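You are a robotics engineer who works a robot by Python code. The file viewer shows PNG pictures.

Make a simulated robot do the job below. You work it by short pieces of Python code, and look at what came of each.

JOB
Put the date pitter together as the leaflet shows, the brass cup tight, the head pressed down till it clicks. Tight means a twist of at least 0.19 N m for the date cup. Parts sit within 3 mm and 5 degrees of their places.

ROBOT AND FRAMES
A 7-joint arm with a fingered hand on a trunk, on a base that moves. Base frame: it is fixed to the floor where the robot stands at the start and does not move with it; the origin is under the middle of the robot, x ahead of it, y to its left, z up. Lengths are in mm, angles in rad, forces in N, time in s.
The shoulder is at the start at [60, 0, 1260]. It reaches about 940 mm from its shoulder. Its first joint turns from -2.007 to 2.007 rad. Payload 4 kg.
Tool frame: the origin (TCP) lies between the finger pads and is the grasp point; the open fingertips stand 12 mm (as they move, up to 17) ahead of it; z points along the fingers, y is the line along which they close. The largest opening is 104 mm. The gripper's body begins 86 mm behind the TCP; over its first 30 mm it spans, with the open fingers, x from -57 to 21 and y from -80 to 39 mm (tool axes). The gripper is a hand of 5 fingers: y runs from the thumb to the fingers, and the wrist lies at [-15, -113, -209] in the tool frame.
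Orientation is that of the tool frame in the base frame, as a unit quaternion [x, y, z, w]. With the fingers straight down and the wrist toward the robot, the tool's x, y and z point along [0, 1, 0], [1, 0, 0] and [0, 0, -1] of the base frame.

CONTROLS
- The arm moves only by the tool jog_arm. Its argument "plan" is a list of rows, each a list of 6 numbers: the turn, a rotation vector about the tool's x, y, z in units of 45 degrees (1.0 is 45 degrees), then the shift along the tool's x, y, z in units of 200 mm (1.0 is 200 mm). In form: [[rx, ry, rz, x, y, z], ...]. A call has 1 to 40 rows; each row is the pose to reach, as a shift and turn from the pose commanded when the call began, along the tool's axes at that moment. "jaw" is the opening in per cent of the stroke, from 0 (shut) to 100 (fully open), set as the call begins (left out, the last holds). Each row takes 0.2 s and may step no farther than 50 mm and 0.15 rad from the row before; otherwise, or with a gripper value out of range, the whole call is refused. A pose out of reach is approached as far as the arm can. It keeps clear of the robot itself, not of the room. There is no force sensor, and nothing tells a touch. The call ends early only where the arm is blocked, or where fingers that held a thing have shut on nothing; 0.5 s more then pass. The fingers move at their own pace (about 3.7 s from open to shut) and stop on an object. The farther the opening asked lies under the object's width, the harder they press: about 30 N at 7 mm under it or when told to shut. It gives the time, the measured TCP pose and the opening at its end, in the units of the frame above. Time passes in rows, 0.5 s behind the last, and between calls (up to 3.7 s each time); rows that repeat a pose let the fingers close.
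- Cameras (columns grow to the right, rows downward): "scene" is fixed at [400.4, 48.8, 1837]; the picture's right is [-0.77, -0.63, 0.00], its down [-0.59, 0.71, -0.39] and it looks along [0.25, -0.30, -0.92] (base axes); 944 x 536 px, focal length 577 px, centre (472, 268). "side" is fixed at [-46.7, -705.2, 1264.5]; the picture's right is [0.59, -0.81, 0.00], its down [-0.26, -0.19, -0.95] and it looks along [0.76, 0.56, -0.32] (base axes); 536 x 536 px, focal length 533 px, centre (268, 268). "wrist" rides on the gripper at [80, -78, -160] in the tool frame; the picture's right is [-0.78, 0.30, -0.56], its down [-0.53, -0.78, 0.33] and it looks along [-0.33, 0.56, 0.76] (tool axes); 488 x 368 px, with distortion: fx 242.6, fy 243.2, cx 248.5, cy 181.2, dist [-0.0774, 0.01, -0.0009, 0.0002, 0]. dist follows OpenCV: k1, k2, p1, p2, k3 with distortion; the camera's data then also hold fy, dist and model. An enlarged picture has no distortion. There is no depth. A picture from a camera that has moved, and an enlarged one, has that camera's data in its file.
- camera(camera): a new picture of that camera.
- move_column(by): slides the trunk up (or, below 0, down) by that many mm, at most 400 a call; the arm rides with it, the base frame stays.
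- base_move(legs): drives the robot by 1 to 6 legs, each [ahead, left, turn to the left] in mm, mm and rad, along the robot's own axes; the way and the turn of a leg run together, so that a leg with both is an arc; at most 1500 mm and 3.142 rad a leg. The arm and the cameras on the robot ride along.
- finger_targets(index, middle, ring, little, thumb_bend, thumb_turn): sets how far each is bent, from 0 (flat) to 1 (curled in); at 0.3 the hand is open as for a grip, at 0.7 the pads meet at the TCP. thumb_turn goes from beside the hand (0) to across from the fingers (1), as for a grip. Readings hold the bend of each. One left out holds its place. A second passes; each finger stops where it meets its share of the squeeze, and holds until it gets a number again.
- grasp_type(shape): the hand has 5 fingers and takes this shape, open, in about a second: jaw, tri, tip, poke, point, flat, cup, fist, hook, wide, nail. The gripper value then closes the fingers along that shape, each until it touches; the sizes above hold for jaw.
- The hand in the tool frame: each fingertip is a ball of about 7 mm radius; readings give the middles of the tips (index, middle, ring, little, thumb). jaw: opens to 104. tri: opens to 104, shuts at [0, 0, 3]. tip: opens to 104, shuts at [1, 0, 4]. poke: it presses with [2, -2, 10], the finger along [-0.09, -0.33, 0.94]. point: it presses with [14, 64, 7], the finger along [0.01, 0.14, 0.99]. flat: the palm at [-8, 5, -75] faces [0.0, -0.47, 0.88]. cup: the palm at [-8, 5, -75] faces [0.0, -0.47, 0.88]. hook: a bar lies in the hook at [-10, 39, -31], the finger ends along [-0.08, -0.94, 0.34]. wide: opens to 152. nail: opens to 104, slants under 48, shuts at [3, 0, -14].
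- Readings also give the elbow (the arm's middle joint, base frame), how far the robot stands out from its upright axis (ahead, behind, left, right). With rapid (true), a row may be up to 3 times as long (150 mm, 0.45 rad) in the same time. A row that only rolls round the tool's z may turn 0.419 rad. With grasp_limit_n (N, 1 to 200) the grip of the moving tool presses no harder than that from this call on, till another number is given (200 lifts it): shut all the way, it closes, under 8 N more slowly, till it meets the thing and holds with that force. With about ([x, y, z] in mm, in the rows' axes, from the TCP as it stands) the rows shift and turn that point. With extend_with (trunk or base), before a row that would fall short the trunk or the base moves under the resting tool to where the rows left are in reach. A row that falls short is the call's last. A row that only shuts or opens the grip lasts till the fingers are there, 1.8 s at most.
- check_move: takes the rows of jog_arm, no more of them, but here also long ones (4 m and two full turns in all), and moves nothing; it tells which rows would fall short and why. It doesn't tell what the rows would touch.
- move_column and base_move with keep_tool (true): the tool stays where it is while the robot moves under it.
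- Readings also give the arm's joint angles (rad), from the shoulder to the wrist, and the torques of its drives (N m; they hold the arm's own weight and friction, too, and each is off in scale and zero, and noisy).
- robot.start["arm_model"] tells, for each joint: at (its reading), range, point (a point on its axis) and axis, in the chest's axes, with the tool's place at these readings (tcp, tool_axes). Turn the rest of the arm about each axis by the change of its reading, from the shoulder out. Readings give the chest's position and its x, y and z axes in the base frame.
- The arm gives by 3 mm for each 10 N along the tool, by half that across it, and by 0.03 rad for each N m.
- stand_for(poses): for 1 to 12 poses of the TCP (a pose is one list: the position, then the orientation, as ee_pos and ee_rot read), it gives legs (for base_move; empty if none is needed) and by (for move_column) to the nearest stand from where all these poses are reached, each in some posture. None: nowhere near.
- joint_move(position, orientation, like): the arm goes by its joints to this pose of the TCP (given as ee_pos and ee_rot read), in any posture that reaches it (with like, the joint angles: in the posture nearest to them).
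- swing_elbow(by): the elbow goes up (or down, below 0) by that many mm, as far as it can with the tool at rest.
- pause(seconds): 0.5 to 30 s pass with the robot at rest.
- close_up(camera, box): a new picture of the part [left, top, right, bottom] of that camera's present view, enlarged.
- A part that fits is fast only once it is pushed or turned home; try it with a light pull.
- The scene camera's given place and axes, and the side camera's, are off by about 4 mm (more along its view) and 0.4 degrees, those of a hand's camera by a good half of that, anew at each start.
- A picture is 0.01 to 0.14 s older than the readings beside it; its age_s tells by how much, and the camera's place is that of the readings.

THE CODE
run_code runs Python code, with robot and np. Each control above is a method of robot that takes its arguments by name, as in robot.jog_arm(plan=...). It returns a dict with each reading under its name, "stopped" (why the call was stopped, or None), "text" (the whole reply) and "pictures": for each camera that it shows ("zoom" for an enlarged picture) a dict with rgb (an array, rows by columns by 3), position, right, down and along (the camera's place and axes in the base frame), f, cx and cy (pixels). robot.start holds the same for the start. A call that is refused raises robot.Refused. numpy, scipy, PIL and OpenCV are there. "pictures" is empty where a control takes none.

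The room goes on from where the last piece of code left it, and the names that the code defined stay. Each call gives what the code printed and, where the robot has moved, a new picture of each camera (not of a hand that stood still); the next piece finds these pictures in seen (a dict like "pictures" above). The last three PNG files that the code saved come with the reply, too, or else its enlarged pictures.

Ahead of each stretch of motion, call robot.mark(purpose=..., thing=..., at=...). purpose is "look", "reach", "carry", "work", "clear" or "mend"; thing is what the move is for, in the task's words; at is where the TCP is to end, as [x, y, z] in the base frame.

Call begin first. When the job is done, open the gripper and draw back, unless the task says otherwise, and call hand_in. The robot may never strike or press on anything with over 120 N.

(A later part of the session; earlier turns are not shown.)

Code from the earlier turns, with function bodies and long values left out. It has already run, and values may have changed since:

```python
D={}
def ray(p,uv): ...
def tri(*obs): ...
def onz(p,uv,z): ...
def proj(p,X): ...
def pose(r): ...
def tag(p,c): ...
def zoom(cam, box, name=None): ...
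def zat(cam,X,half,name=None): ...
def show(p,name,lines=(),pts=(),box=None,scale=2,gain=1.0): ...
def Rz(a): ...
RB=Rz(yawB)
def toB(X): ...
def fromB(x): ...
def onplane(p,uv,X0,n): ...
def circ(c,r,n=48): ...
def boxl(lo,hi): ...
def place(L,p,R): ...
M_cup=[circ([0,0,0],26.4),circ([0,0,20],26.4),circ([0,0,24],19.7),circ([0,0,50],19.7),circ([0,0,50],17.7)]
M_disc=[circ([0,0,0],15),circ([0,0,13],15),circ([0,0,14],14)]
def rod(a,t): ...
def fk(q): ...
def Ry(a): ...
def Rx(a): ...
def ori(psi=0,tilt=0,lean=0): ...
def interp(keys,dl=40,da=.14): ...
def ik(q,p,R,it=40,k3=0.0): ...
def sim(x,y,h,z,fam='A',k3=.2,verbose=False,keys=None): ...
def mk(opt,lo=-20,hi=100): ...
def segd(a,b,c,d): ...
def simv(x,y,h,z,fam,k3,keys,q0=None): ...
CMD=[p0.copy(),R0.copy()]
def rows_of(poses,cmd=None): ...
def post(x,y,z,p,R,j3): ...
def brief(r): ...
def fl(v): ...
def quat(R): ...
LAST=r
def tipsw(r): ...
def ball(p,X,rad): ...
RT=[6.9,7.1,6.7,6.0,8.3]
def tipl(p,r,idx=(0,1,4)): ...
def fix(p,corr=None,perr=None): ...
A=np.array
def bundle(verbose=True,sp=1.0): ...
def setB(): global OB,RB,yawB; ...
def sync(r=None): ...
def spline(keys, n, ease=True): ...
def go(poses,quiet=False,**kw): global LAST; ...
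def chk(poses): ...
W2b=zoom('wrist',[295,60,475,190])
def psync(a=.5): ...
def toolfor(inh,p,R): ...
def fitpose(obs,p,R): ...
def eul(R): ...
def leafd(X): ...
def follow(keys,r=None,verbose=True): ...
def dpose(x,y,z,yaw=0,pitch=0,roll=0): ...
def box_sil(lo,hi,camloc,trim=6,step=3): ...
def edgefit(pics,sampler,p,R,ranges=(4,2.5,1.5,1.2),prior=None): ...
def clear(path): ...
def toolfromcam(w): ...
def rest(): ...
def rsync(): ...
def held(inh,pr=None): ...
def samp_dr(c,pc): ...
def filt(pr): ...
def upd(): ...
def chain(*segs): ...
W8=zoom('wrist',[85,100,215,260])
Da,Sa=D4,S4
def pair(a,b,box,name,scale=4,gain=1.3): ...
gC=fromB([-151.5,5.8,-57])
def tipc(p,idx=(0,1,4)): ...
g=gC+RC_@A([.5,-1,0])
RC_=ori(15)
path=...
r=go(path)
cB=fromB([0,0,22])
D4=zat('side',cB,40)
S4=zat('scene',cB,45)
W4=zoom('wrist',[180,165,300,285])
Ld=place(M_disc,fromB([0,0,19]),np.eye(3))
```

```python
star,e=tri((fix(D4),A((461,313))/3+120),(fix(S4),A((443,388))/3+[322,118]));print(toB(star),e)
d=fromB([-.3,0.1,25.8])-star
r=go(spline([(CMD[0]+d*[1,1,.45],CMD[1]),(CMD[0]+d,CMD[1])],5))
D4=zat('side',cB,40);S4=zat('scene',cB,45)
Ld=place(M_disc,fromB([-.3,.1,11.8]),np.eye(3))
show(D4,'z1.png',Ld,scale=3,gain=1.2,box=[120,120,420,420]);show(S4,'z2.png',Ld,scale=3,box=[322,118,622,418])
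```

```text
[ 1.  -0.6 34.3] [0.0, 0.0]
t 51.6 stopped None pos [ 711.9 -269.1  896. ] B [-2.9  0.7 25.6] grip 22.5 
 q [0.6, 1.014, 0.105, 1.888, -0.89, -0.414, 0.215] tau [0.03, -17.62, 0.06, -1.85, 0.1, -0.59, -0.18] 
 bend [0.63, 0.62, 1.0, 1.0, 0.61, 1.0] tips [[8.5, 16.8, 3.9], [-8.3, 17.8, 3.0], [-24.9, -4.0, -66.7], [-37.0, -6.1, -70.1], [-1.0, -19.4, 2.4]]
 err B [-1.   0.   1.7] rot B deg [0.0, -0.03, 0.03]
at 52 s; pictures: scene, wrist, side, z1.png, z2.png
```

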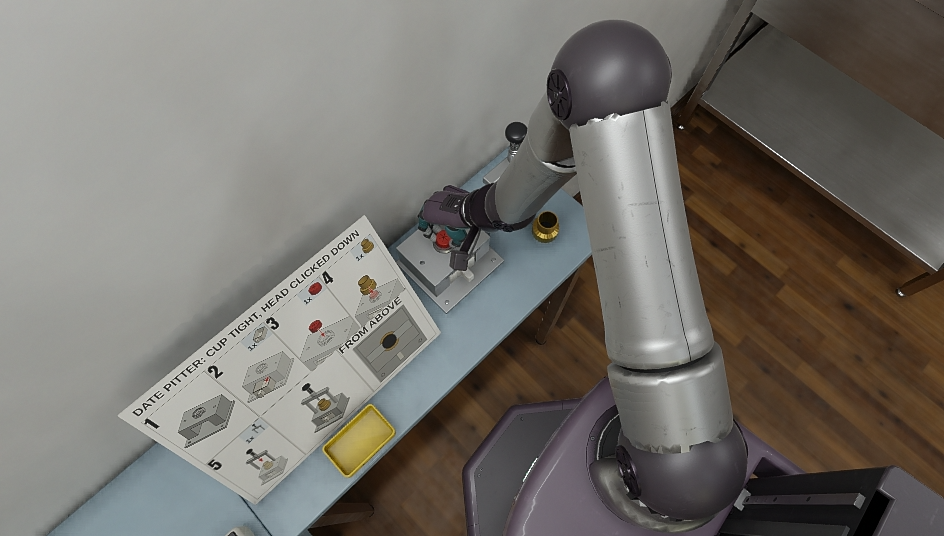

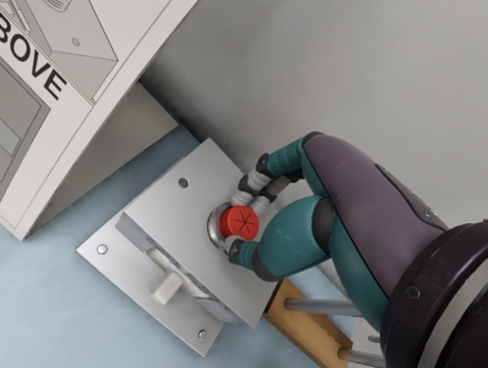

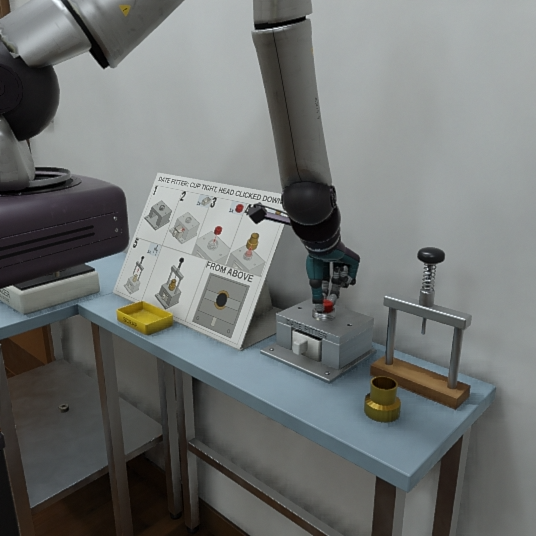

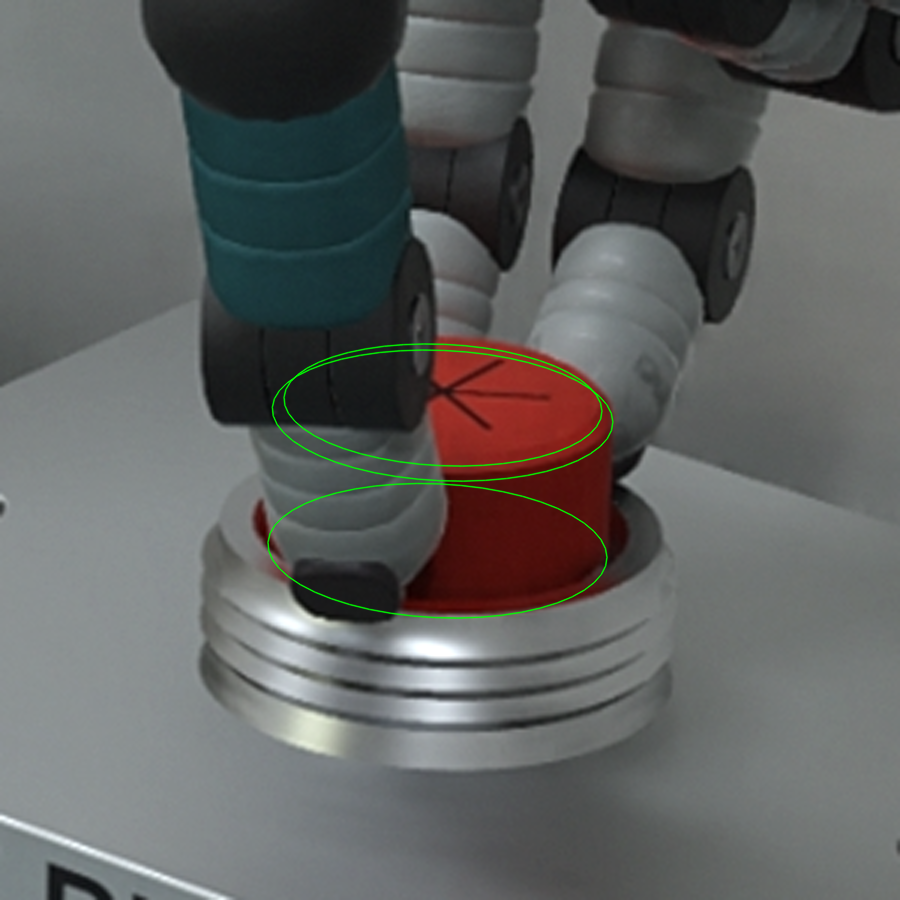

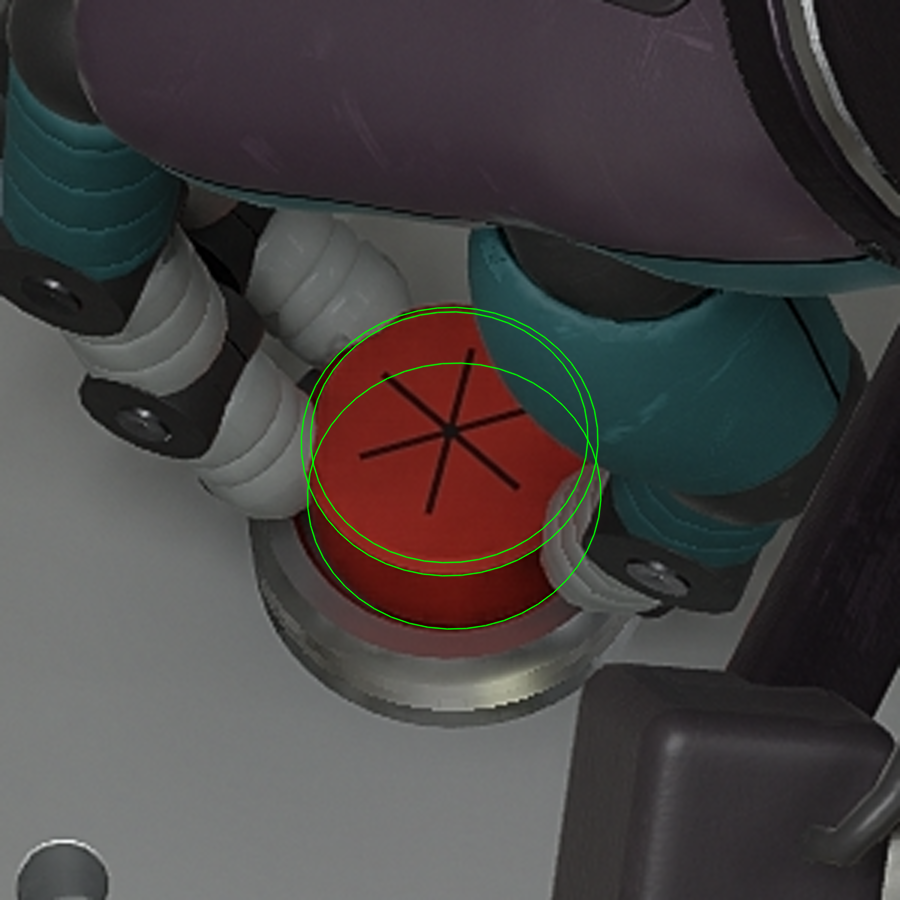

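```python
r=go([(CMD[0]+[0,0,-2.0],CMD[1])],quiet=True)
robot.mark(purpose='clear',thing='red disc',at=fl(CMD[0]+[0,0,24]))
r=go(chain(2,([(CMD[0]+[0,0,24],CMD[1])],4)),jaw=52);upd()
D4=zat('side',cB,40);S4=zat('scene',cB,45);W4=zoom('wrist',[160,180,280,300])
Ld=place(M_disc,fromB([-.3,.1,7.9]),np.eye(3))
show(D4,'z1.png',Ld[1:],scale=3,gain=1.2,box=[120,120,420,420]);show(S4,'z2.png',Ld[1:],scale=3,box=[322,118,622,418]);show(W4,'z3.png')
```

```text
err B [-0.7  0.1  3.5] rot B deg [0.03, -0.19, 0.03]
t 54.7 stopped None pos [ 711.5 -269.8  914.8] B [-3.2 -0.1 44.4] grip 53.4 
 q [0.627, 0.958, 0.134, 1.915, -0.932, -0.377, 0.251] tau [1.36, -18.8, 0.86, -2.14, 0.08, -0.68, -0.06] 
 bend [0.49, 0.49, 0.95, 0.96, 0.5, 1.0] tips [[8.7, 35.1, 4.3], [-7.5, 34.3, 4.3], [-25.2, -6.9, -56.3], [-36.2, -8.6, -61.2], [0.1, -35.0, 2.0]]
 err B [-1.3 -0.7 -1.5] rot B deg [-0.09, 0.04, 0.03]
rest err B [ 0.7 -0.3 -1.7]
at 55 s; pictures: scene, wrist, side, z1.png, z2.png, z3.png
```

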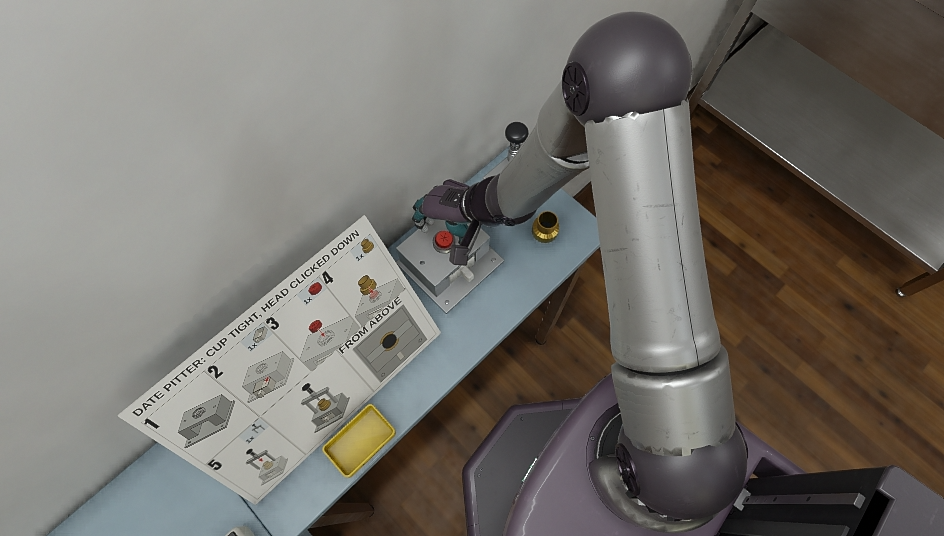

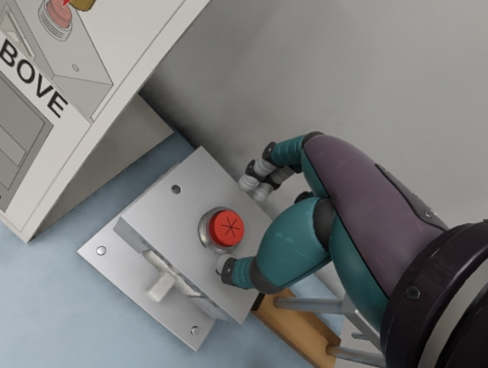

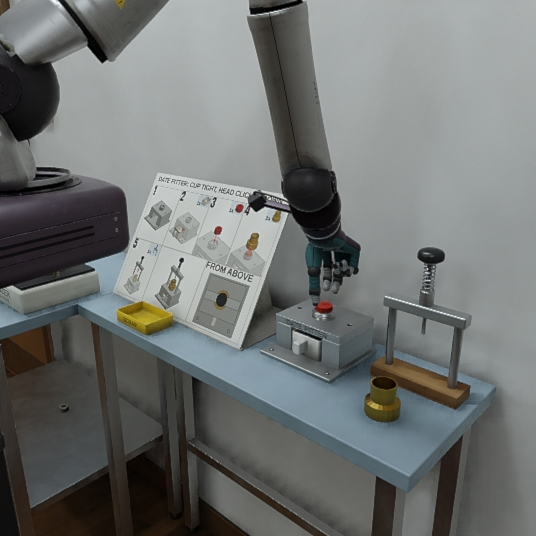

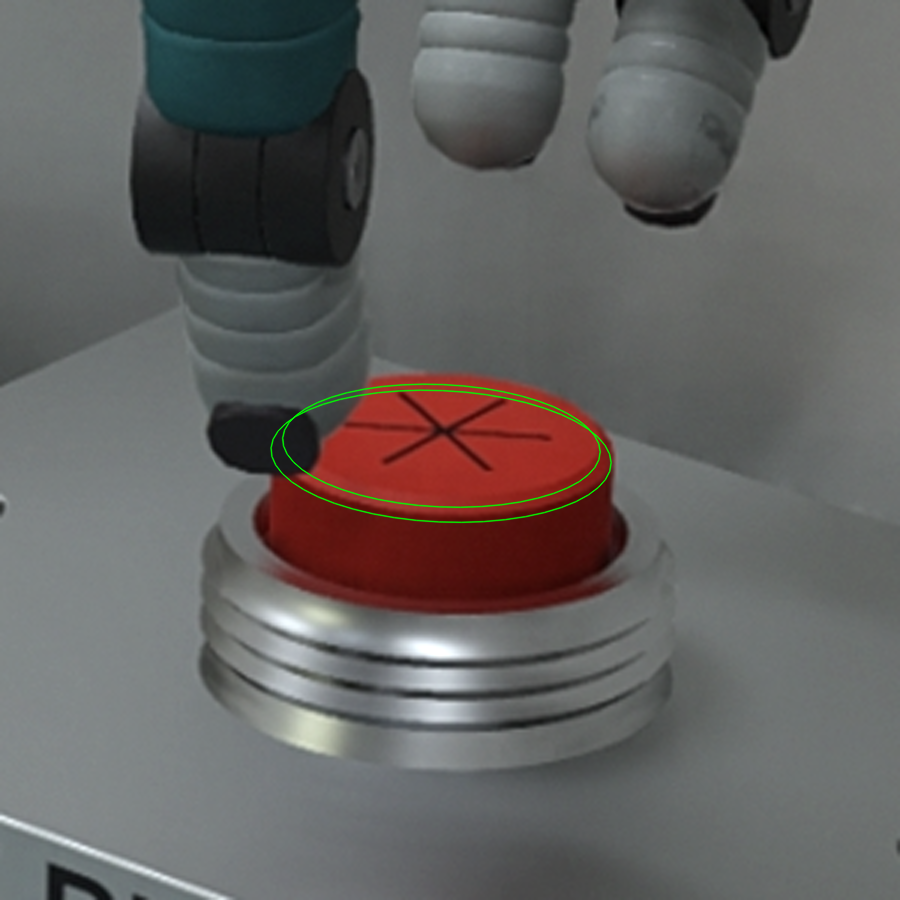

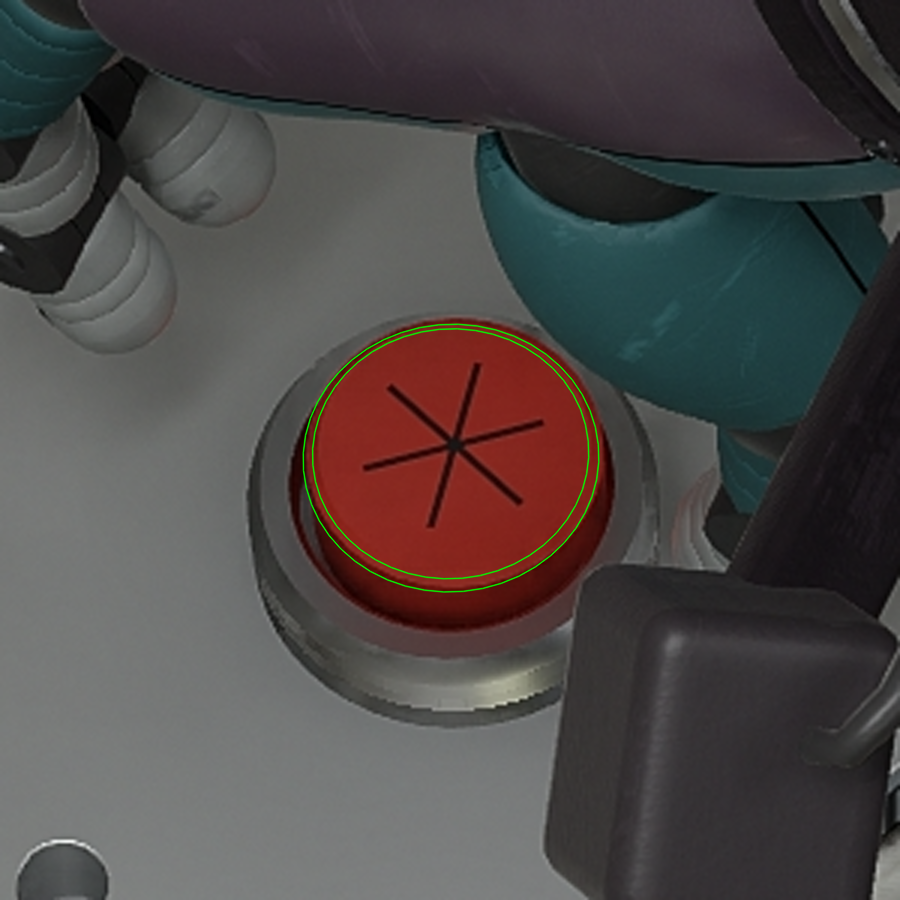

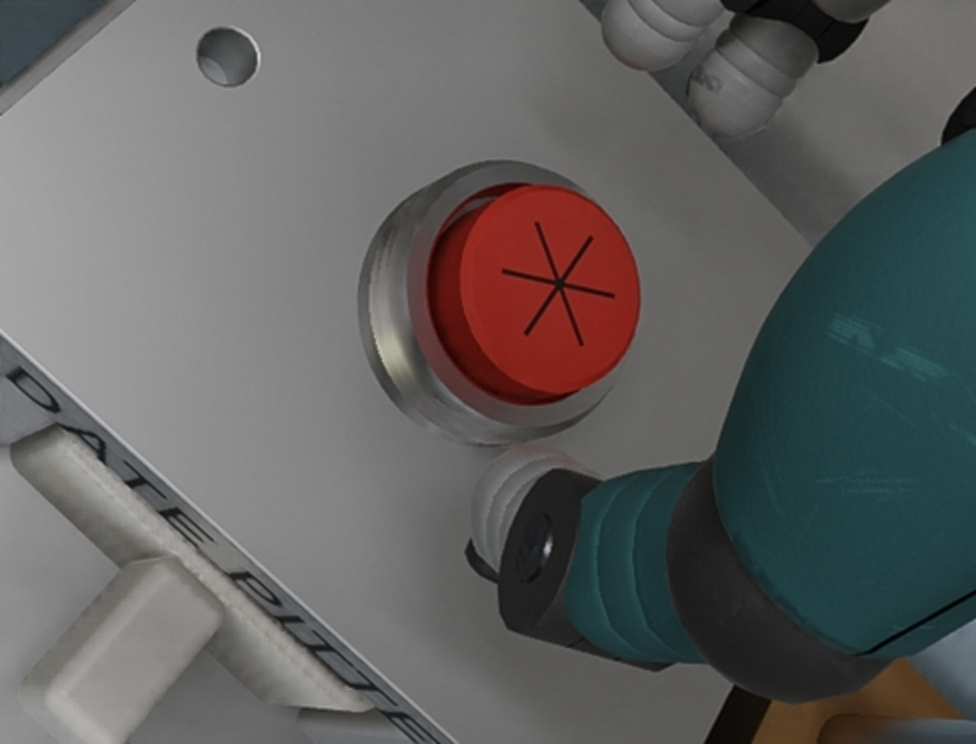

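```python
print('star',toB(tri((fix(D4),A((445,431))/3+120),(fix(S4),A((454,444))/3+[322,118]))[0]))
def handsph(op):
    h=op/2
    return [((8.5,h+7.5,4),8),((-8.5,h+7.5,4),8),((0,-h-8,3),9.5),((11,h*.85+20,-12),9),((-10,h*.85+25,-10),9),((14,h*.6+28,-30),10),((-10,h*.65+33,-30),10),((14,28,-65),11),((-8,35,-66),11),((-30,30,-66),11),((-48,22,-70),11),
            ((-30,27,-30),9),((-50,20,-43),8),((-27,3,-33),9),((-41,1,-43),8),((0,-h*.8-20,-16),11),((0,-h*.5-30,-45),13),((0,-40,-75),19),((0,0,-95),26),((-33,0,-95),26),((-15,-40,-115),38),((-15,-70,-150),42),((-15,-113,-209),48),((85,-86,-171),27),((45,-85,-175),20),((65,-112,-205),12)]
def dbox(x,lo,hi): return np.linalg.norm(np.maximum(0,np.maximum(A(lo)-x,x-A(hi))))
def clearance(path,op,head=(9.3,-186,72),skip=()):
    m={}
    for p,R in path:
        for c,rad in handsph(op):
            X=p+R@A(c,float);x=toB(X);h=x-A(head)
            ds={'leaf':leafd(X),'wall':100-x[0],'base':dbox(x,[-50,-70,-70],[55,70,0]),'bar':dbox(h,[-12,-68,-122],[12,68,0]),
                'knob':np.hypot(max(0,np.hypot(*h[:2])-14),max(0,abs(h[2]-81)-5))-7,'stem':np.hypot(max(0,np.hypot(*h[:2])-11),max(0,abs(h[2]-35)-35))}
            for k,v in ds.items():
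                if k not in skip: m[k]=min(m.get(k,999),round(v-rad))
    return m
gU=fromB([-95.3,-182.2,-31]);RU=ori(45)
KU=[(fromB([-60,-18,42]),ori(22)),(fromB([-105,-100,18]),ori(35)),(fromB([-97,-178,0]),RU),(gU+[0,0,14],RU)]
path=spline(KU,12);print(clearance(path+[(gU,RU)],54))
for hi,lo in ((95,-25),(90,-30),(80,-25)):
    st_=[(fromB([0,0,42]),ori(a)) for a in np.linspace(hi,lo,14)];print(hi,lo,clearance(st_,52))
    follow(KU+[(fromB([-60,-30,75]),ori(70))]+[st_[0],st_[-1]]*4)
```

```text
star [-0.3 -0.4 23.4]
{'leaf': 81, 'wall': 50, 'base': 20, 'bar': 32, 'knob': 52, 'stem': 36}
95 -25 {'leaf': 56, 'wall': 27, 'base': 30, 'bar': 58, 'knob': 55, 'stem': 73}
[0.77, 0.95, 0.12, 2.01, -1.15, -0.47, 0.21] step 0.11 e 0.000 wrist [-159.6  -74.4  251.2] cam [-171.6   28.6  213. ] leaf: wrist 276 cam 213
[0.95, 1.04, 0.03, 1.85, -1.78, -0.63, 0.43] step 0.25 e 0.000 wrist [-189.4 -177.4  227.2] cam [-224.2  -79.7  189. ] leaf: wrist 362 cam 299
[0.93, 1.18, -0.12, 1.52, -2.05, -0.88, 0.58] step 0.12 e 0.000 wrist [-166.7 -268.8  209.2] cam [-217.9 -178.7  171. ] leaf: wrist 425 cam 361
[0.93, 1.23, -0.12, 1.48, -2.04, -0.88, 0.57] step 0.05 e 0.000 wrist [-165.  -273.   192.2] cam [-216.2 -182.9  154. ] leaf: wrist 424 cam 359
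[0.6, 0.95, -0.13, 1.71, -2.17, -0.94, 0.57] step 0.07 e 0.000 wrist [ -84.7 -141.7  284.2] cam [-169.3  -81.7  246. ] leaf: wrist 297 cam 285
[0.43, 1.16, -0.17, 1.35, -2.35, -1.15, 0.55] step 0.10 e 0.000 wrist [  24.8 -111.7  251.2] cam [-77.2 -93.1 213. ] leaf: wrist 230 cam 234
[0.04, 0.98, -0.3, 1.99, -0.01, -0.41, 0.43] step 0.23 e 0.000 wrist [-109.2   34.4  251.2] cam [-42.  113.4 213. ] leaf: wrist 178 cam 83
[0.44, 1.16, -0.15, 1.35, -2.36, -1.14, 0.56] step 0.26 e 0.000 wrist [  24.8 -111.7  251.2] cam [-77.2 -93.1 213. ] leaf: wrist 230 cam 234
[0.05, 0.98, -0.29, 1.99, 0.0, -0.41, 0.41] step 0.24 e 0.000 wrist [-109.2   34.4  251.2] cam [-42.  113.4 213. ] leaf: wrist 178 cam 83
[0.45, 1.16, -0.13, 1.35, -2.38, -1.14, 0.57] step 0.28 e 0.000 wrist [  24.8 -111.7  251.2] cam [-77.2 -93.1 213. ] leaf: wrist 230 cam 234
[0.06, 0.98, -0.28, 1.99, 0.01, -0.41, 0.39] step 0.25 e 0.000 wrist [-109.2   34.4  251.2] cam [-42.  113.4 213. ] leaf: wrist 178 cam 83
[0.46, 1.16, -0.12, 1.35, -2.39, -1.13, 0.57] step 0.29 e 0.000 wrist [  24.8 -111.7  251.2] cam [-77.2 -93.1 213. ] leaf: wrist 230 cam 234
[0.06, 0.97, -0.28, 1.99, 0.02, -0.41, 0.38] step 0.25 e 0.000 wrist [-109.2   34.4  251.2] cam [-42.  113.4 213. ] leaf: wrist 178 cam 83
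90 -30 {'leaf': 48, 'wall': 36, 'base': 30, 'bar': 57, 'knob': 55, 'stem': 73}
[0.77, 0.95, 0.12, 2.01, -1.15, -0.47, 0.21] step 0.11 e 0.000 wrist [-159.6  -74.4  251.2] cam [-171.6   28.6  213. ] leaf: wrist 276 cam 213
[0.95, 1.04, 0.03, 1.85, -1.78, -0.63, 0.43] step 0.25 e 0.000 wrist [-189.4 -177.4  227.2] cam [-224.2  -79.7  189. ] leaf: wrist 362 cam 299
[0.93, 1.18, -0.12, 1.52, -2.05, -0.88, 0.58] step 0.12 e 0.000 wrist [-166.7 -268.8  209.2] cam [-217.9 -178.7  171. ] leaf: wrist 425 cam 361
[0.93, 1.23, -0.12, 1.48, -2.04, -0.88, 0.57] step 0.05 e 0.000 wrist [-165.  -273.   192.2] cam [-216.2 -182.9  154. ] leaf: wrist 424 cam 359
[0.6, 0.95, -0.13, 1.71, -2.17, -0.94, 0.57] step 0.07 e 0.000 wrist [ -84.7 -141.7  284.2] cam [-169.3  -81.7  246. ] leaf: wrist 297 cam 285
[0.45, 1.14, -0.15, 1.38, -2.31, -1.1, 0.58] step 0.12 e 0.000 wrist [  15.  -113.5  251.2] cam [-85. -86. 213.] leaf: wrist 233 cam 231
[-0.01, 0.99, -0.33, 1.98, 0.12, -0.37, 0.42] step 0.24 e 0.000 wrist [-105.7   43.8  251.2] cam [-32.  116.6 213. ] leaf: wrist 171 cam 75
[0.48, 1.14, -0.11, 1.38, -2.35, -1.09, 0.6] step 0.28 e 0.000 wrist [  15.  -113.5  251.2] cam [-85. -86. 213.] leaf: wrist 233 cam 231
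[0.01, 0.98, -0.31, 1.98, 0.15, -0.38, 0.38] step 0.25 e 0.000 wrist [-105.7   43.8  251.2] cam [-32.  116.6 213. ] leaf: wrist 171 cam 75
[0.5, 1.14, -0.07, 1.38, -2.39, -1.07, 0.62] step 0.31 e 0.000 wrist [  15.  -113.5  251.2] cam [-85. -86. 213.] leaf: wrist 233 cam 231
[0.02, 0.98, -0.29, 1.98, 0.17, -0.38, 0.34] step 0.27 e 0.000 wrist [-105.7   43.8  251.2] cam [-32.  116.6 213. ] leaf: wrist 171 cam 75
[0.52, 1.14, -0.04, 1.38, -2.42, -1.06, 0.64] step 0.35 e 0.000 wrist [  15.  -113.5  251.2] cam [-85. -86. 213.] leaf: wrist 233 cam 231
[0.04, 0.98, -0.28, 1.98, 0.19, -0.38, 0.31] step 0.29 e 0.000 wrist [-105.7   43.8  251.2] cam [-32.  116.6 213. ] leaf: wrist 171 cam 75
80 -25 {'leaf': 56, 'wall': 36, 'base': 30, 'bar': 58, 'knob': 55, 'stem': 73}
[0.77, 0.95, 0.12, 2.01, -1.15, -0.47, 0.21] step 0.11 e 0.000 wrist [-159.6  -74.4  251.2] cam [-171.6   28.6  213. ] leaf: wrist 276 cam 213
[0.95, 1.04, 0.03, 1.85, -1.78, -0.63, 0.43] step 0.25 e 0.000 wrist [-189.4 -177.4  227.2] cam [-224.2  -79.7  189. ] leaf: wrist 362 cam 299
[0.93, 1.18, -0.12, 1.52, -2.05, -0.88, 0.58] step 0.12 e 0.000 wrist [-166.7 -268.8  209.2] cam [-217.9 -178.7  171. ] leaf: wrist 425 cam 361
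[0.93, 1.23, -0.12, 1.48, -2.04, -0.88, 0.57] step 0.05 e 0.000 wrist [-165.  -273.   192.2] cam [-216.2 -182.9  154. ] leaf: wrist 424 cam 359
[0.6, 0.95, -0.13, 1.71, -2.17, -0.94, 0.57] step 0.07 e 0.000 wrist [ -84.7 -141.7  284.2] cam [-169.3  -81.7  246. ] leaf: wrist 297 cam 285
[0.48, 1.11, -0.13, 1.46, -2.23, -1.01, 0.64] step 0.13 e 0.000 wrist [  -5.  -114.3  251.2] cam [-98.6 -69.9 213. ] leaf: wrist 237 cam 224
[0.06, 0.97, -0.28, 1.99, 0.02, -0.41, 0.38] step 0.24 e 0.000 wrist [-109.2   34.4  251.2] cam [-42.  113.4 213. ] leaf: wrist 178 cam 83
[0.52, 1.11, -0.07, 1.46, -2.28, -0.98, 0.67] step 0.28 e 0.000 wrist [  -5.  -114.4  251.2] cam [-98.6 -69.9 213. ] leaf: wrist 237 cam 224
[0.09, 0.97, -0.25, 1.99, 0.06, -0.41, 0.32] step 0.26 e 0.000 wrist [-109.2   34.4  251.2] cam [-42.  113.4 213. ] leaf: wrist 178 cam 83
[0.56, 1.11, -0.01, 1.46, -2.34, -0.95, 0.69] step 0.33 e 0.000 wrist [  -5.  -114.4  251.2] cam [-98.6 -69.9 213. ] leaf: wrist 237 cam 224
[0.12, 0.96, -0.22, 1.99, 0.1, -0.41, 0.26] step 0.30 e 0.000 wrist [-109.2   34.4  251.2] cam [-42.  113.4 213. ] leaf: wrist 178 cam 83
[0.59, 1.11, 0.04, 1.46, -2.39, -0.93, 0.72] step 0.39 e 0.000 wrist [  -5.  -114.4  251.2] cam [-98.6 -69.9 213. ] leaf: wrist 237 cam 224
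[0.14, 0.96, -0.19, 1.99, 0.13, -0.41, 0.22] step 0.35 e 0.000 wrist [-109.2   34.4  251.2] cam [-42.  113.4 213. ] leaf: wrist 178 cam 83
at 55 s; pictures: none, as the robot has not moved
```

```python
gU=fromB([-95.3,-182.2,-30.5])+RU@A([0,-.7,0])
path=spline(KU+[(gU,RU)],14);chk(path)
robot.mark(purpose='reach',thing='brass cup',at=fl(gU))
r=go(path);upd()
pU=fromB([-95.3,-182.2,-70])
D4=zat('side',gU,40);S4=zat('scene',gU,45);W4=zoom('wrist',[160,160,290,290])
Lc=place(M_cup,pU,np.eye(3))
show(D4,'z1.png',Lc+tipc(D4),scale=1.6,gain=1.2);show(S4,'z2.png',Lc+tipc(S4),scale=1.6,box=[200,0,750,536]);show(W4,'z3.png',Lc,scale=2)
```

```text
every row is in reach
t 58.0 stopped None pos [ 597.4 -439.2  840.9] B [ -98.2 -180.9  -29.5] grip 53.4 
 q [0.929, 1.257, -0.131, 1.468, -2.014, -0.88, 0.545] tau [1.42, -21.04, -0.89, -2.26, 0.51, -0.59, -0.14] 
 bend [0.49, 0.49, 0.95, 0.96, 0.5, 1.0] tips [[8.7, 35.1, 4.3], [-7.5, 34.3, 4.3], [-25.2, -6.9, -56.3], [-36.2, -8.6, -61.2], [0.1, -35.0, 2.0]]
 err B [-2.4  1.8  1. ] rot B deg [0.22, -0.08, -0.09]
rest err B [ 0.3  1.7 -1.4]
at 58 s; pictures: scene, wrist, side, z1.png, z2.png, z3.png
```

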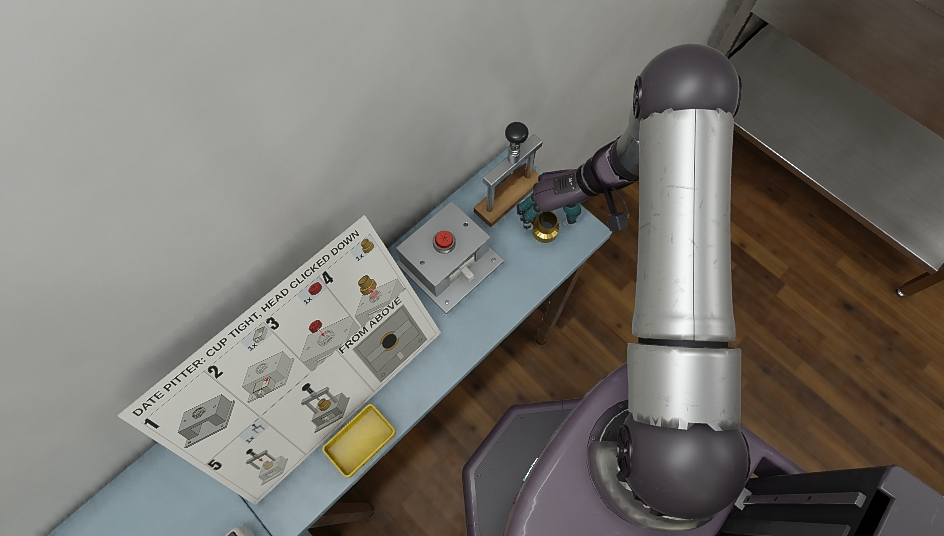

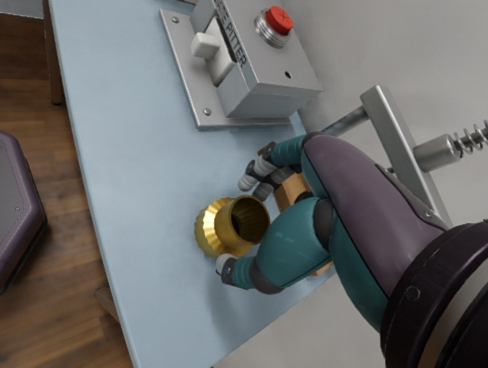

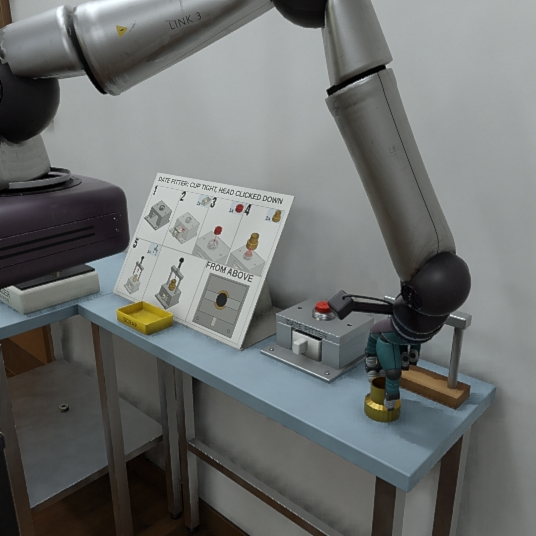

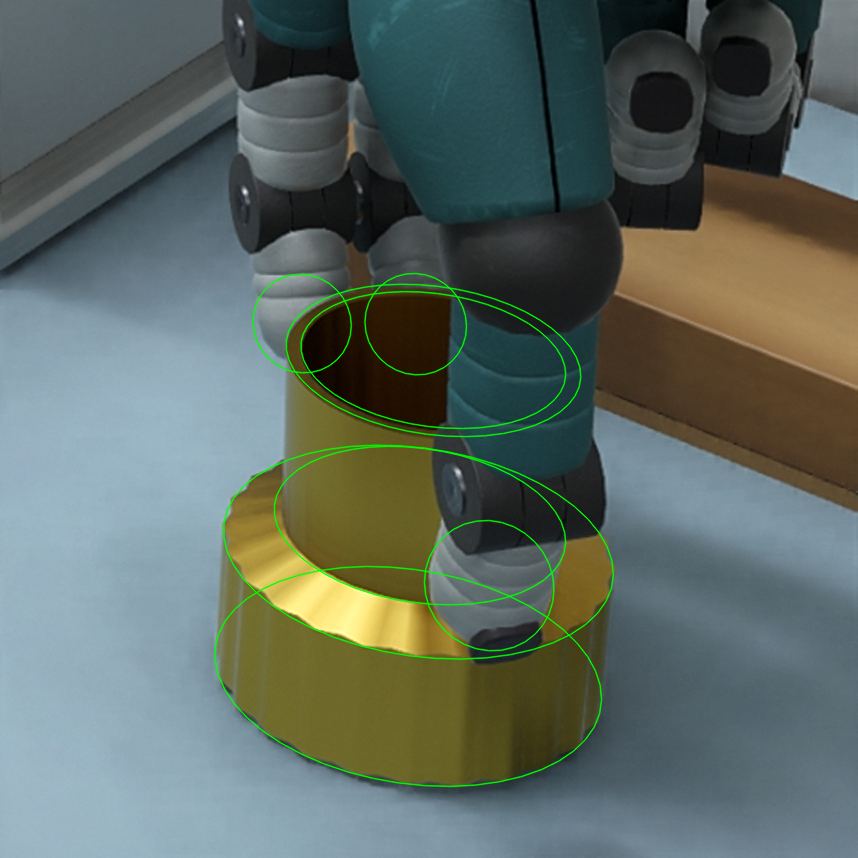

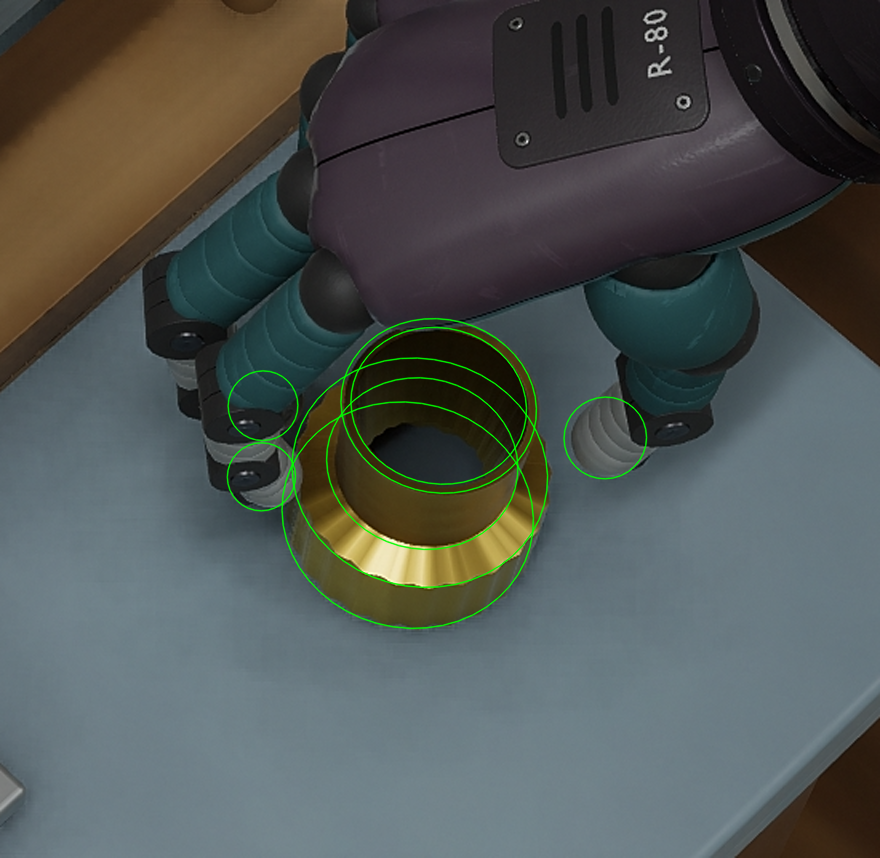

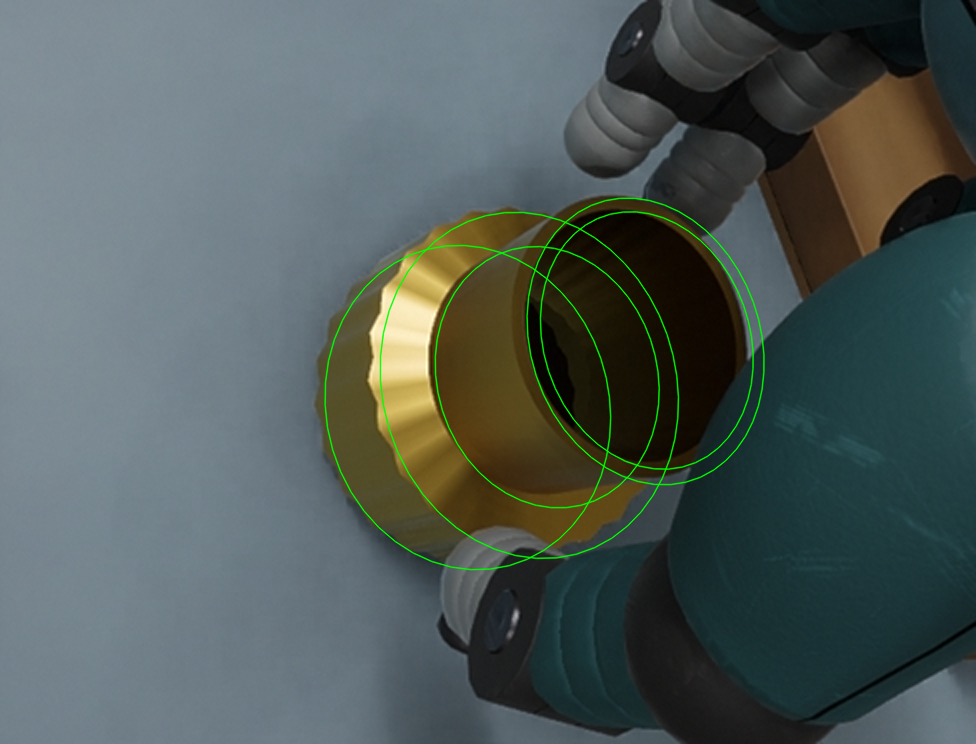

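```python
r=go([(gU,RU)]*3,jaw=22,grasp_limit_n=15);upd()
inU=(CMD[1].T@(pU-CMD[0]),CMD[1].T)
W4=zoom('wrist',[160,160,290,290]);show(W4,'z1.png',scale=1.6)
if 28<r['grip_width']<41:
    robot.mark(purpose='carry',thing='brass cup',at=fl(fromB([0,0,46])))
    r=go(spline([(CMD[0]+RB@A([-2,2,32]),RU)],5));upd()
    W5=zoom('wrist',[160,160,290,290]);show(W5,'z2.png',scale=1.6)
    D4=zat('side',CMD[0]-[0,0,12],40);show(D4,'z3.png',place(M_cup,*held(inU,CMD)),scale=1.6,gain=1.2)
```

```text
t 59.3 stopped None pos [ 598.8 -441.8  839.7] B [ -96.5 -183.3  -30.7] grip 30.8 
 q [0.929, 1.262, -0.131, 1.461, -2.014, -0.881, 0.548] tau [1.15, -21.84, -0.82, -2.52, 0.44, -0.69, -0.13] 
 bend [0.58, 0.59, 0.98, 0.99, 0.58, 1.0] tips [[8.9, 22.3, 4.0], [-8.9, 21.5, 4.3], [-24.6, -6.8, -60.1], [-36.2, -8.0, -65.2], [-0.4, -24.1, 2.5]]
 err B [-0.7 -0.6 -0.2] rot B deg [0.07, -0.15, -0.09]
rest err B [ 1.9  0.6 -2.5]
t 60.9 stopped None pos [ 599.5 -437.8  872.4] B [ -96.2 -179.3    2. ] grip 29.3 
 q [0.909, 1.173, -0.154, 1.518, -2.028, -0.911, 0.571] tau [1.22, -21.64, -1.37, -2.34, 0.37, -0.87, -0.13] 
 bend [0.58, 0.59, 1.0, 1.0, 0.58, 1.0] tips [[8.6, 22.5, 4.1], [-8.3, 21.1, 4.7], [-25.2, -5.3, -66.2], [-36.9, -4.2, -70.7], [-0.4, -24.1, 2.5]]
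 err B [1.4 1.4 0.9] rot B deg [0.15, 0.07, 0.43]
rest err B [1.1 0.7 1. ]
at 61 s; pictures: scene, wrist, side, z1.png, z2.png, z3.png
```

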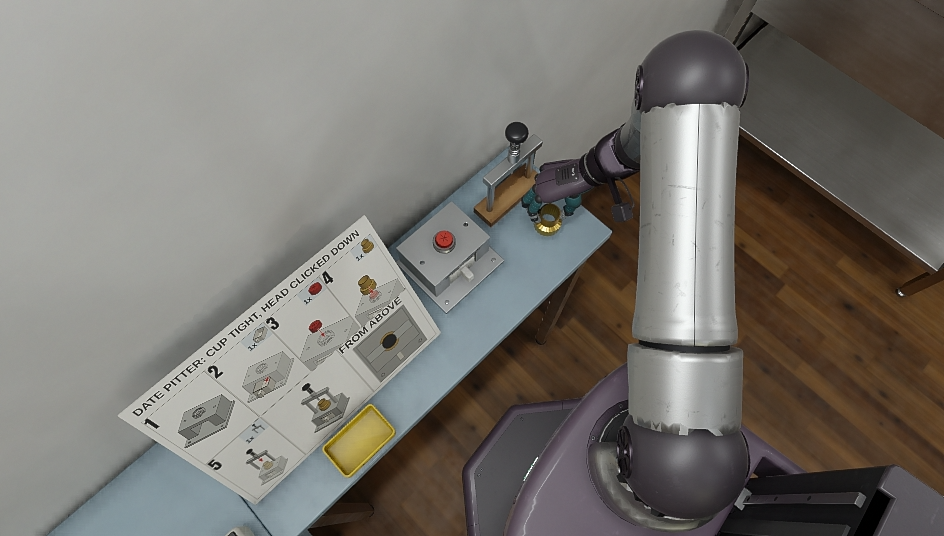

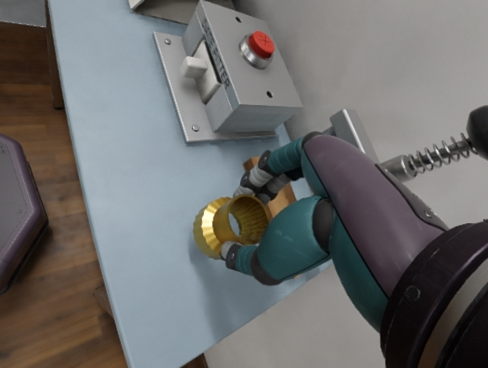

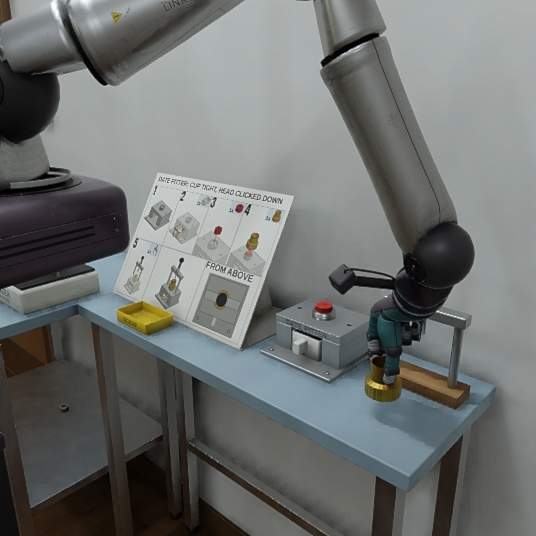

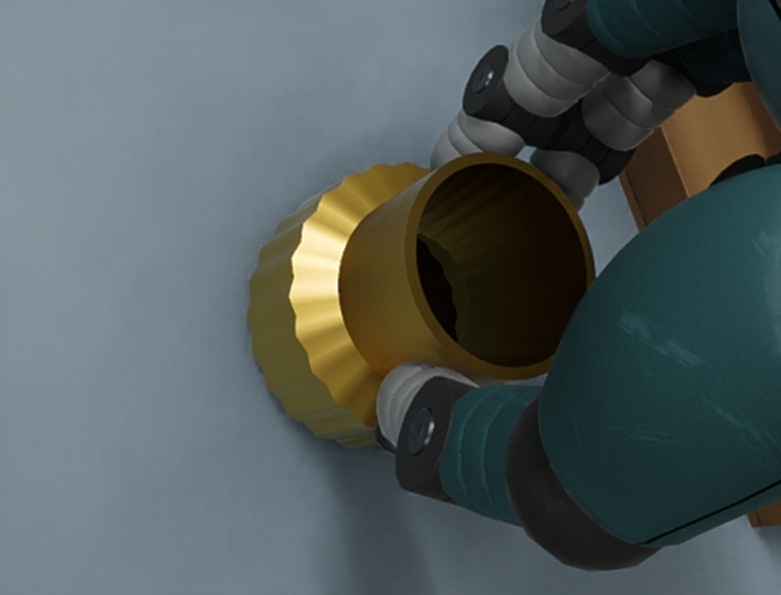

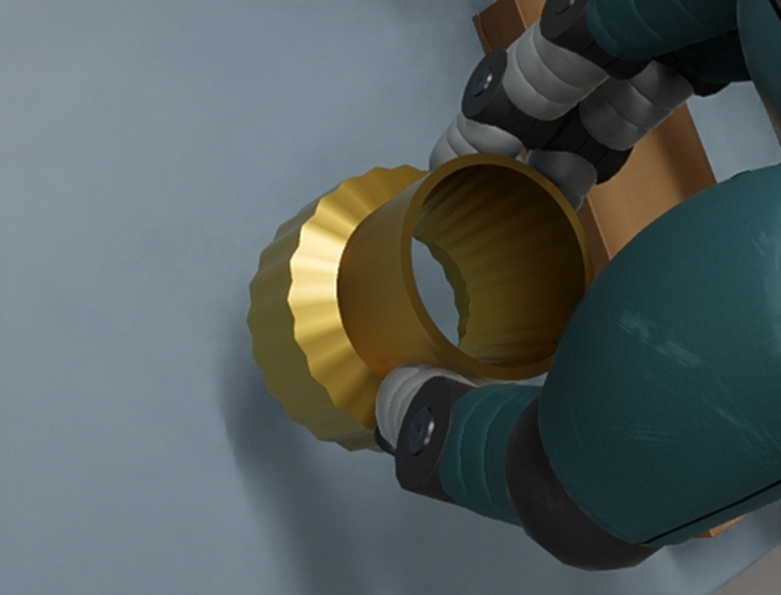

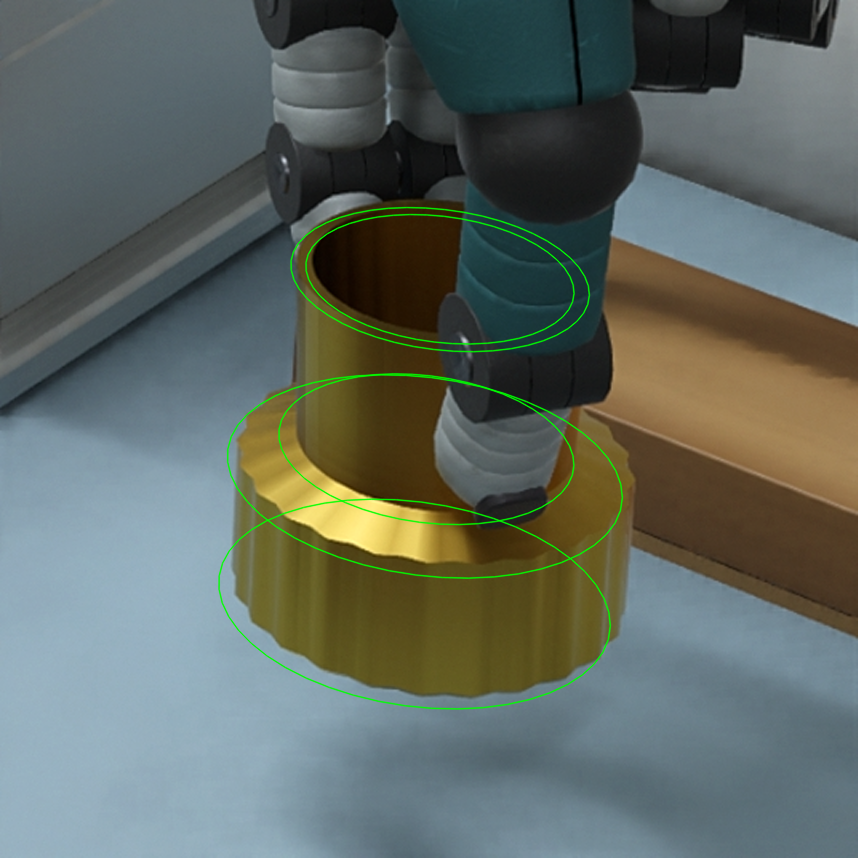

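```python
M_cup=[circ([0,0,0],26.4),circ([0,0,20],26.4),circ([0,0,24],19.0),circ([0,0,50],19.7),circ([0,0,50],17.7)]
KC=[(fromB([-98,-150,45]),ori(52)),(fromB([-70,-55,76]),ori(72)),(fromB([-10,-5,77]),ori(92)),(fromB([0,0,66]),ori(95))]
path=spline(KC,13);chk(path);print(clearance(path,32))
r=go(path);upd()
cB=fromB([0,0,40])
D4=zat('side',cB,40);S4=zat('scene',cB,45);W4=zoom('wrist',[160,160,290,290])
def samp_cup(c,pc):
    out=[];a0=np.arctan2(c[1],c[0])
    def arc(r,z,lo,hi,n):
        for a in a0+np.radians(np.linspace(lo,hi,n)): out.append((A([r*np.cos(a),r*np.sin(a),z]),A([-np.sin(a),np.cos(a),0])))
    arc(26.3,0,-75,75,30);arc(19.7,50,105,255,22);arc(17.7,50,-70,70,16);arc(26.3,20,-60,60,14)
    for s in (1,-1):
        a=a0+s*np.arccos(min(1,23/np.hypot(*c[:2])))
        for z in np.linspace(3,17,6): out.append((A([26.4*np.cos(a),26.4*np.sin(a),z]),A([0,0,1.])))
        for z in np.linspace(34,47,6): rr=19+.7*(z-24)/26;out.append((A([rr*np.cos(a),rr*np.sin(a),z]),A([0,0,1.])))
    return out
def fitcup(pics,p,R,ranges=(3,2,1.3,1.0)):
    p,R=edgefit(pics,samp_cup,p,R,ranges,prior=(.01,[.1,.1,50]));print(' axis B',np.round(np.degrees(R[:,2]@RB)[:2],2).tolist(),'top',toB(p+50*R[:,2]));return p,R
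pc_,Rc_=fitcup([D4,S4],*held(inU,CMD))
Lc=place(M_cup,pc_,Rc_)
show(D4,'z1.png',Lc,scale=2.4,gain=1.2,box=[70,70,470,470]);show(S4,'z2.png',Lc,scale=3,box=[322,118,622,418]);show(W4,'z3.png',Lc,scale=2)
```

```text
every row is in reach
{'leaf': 59, 'wall': 27, 'base': 54, 'bar': 35, 'knob': 36, 'stem': 35}
t 63.9 stopped None pos [ 712.3 -268.7  935.9] B [-2.5  1.1 65.5] grip 29.3 
 q [0.468, 1.094, -0.098, 1.382, -2.424, -1.143, 0.607] tau [0.93, -21.61, -0.39, -4.1, 0.55, -0.67, -0.2] 
 bend [0.58, 0.59, 1.0, 1.0, 0.58, 1.0] tips [[8.6, 22.5, 4.1], [-8.3, 21.1, 4.7], [-25.2, -5.3, -66.2], [-36.9, -4.2, -70.7], [-0.4, -24.1, 2.5]]
 err B [-2.5  1.1 -0.5] rot B deg [-0.03, 0.34, -0.13]
rest err B [-0.3  2.5 -1.4]
edges 172 inliers 120 B [-1.8  0.3 26.9] [56.2 -0.1 -1. ]
 axis B [-0.89, 0.48] top [-2.6  0.7 76.9]
at 64 s; pictures: scene, wrist, side, z1.png, z2.png, z3.png
```

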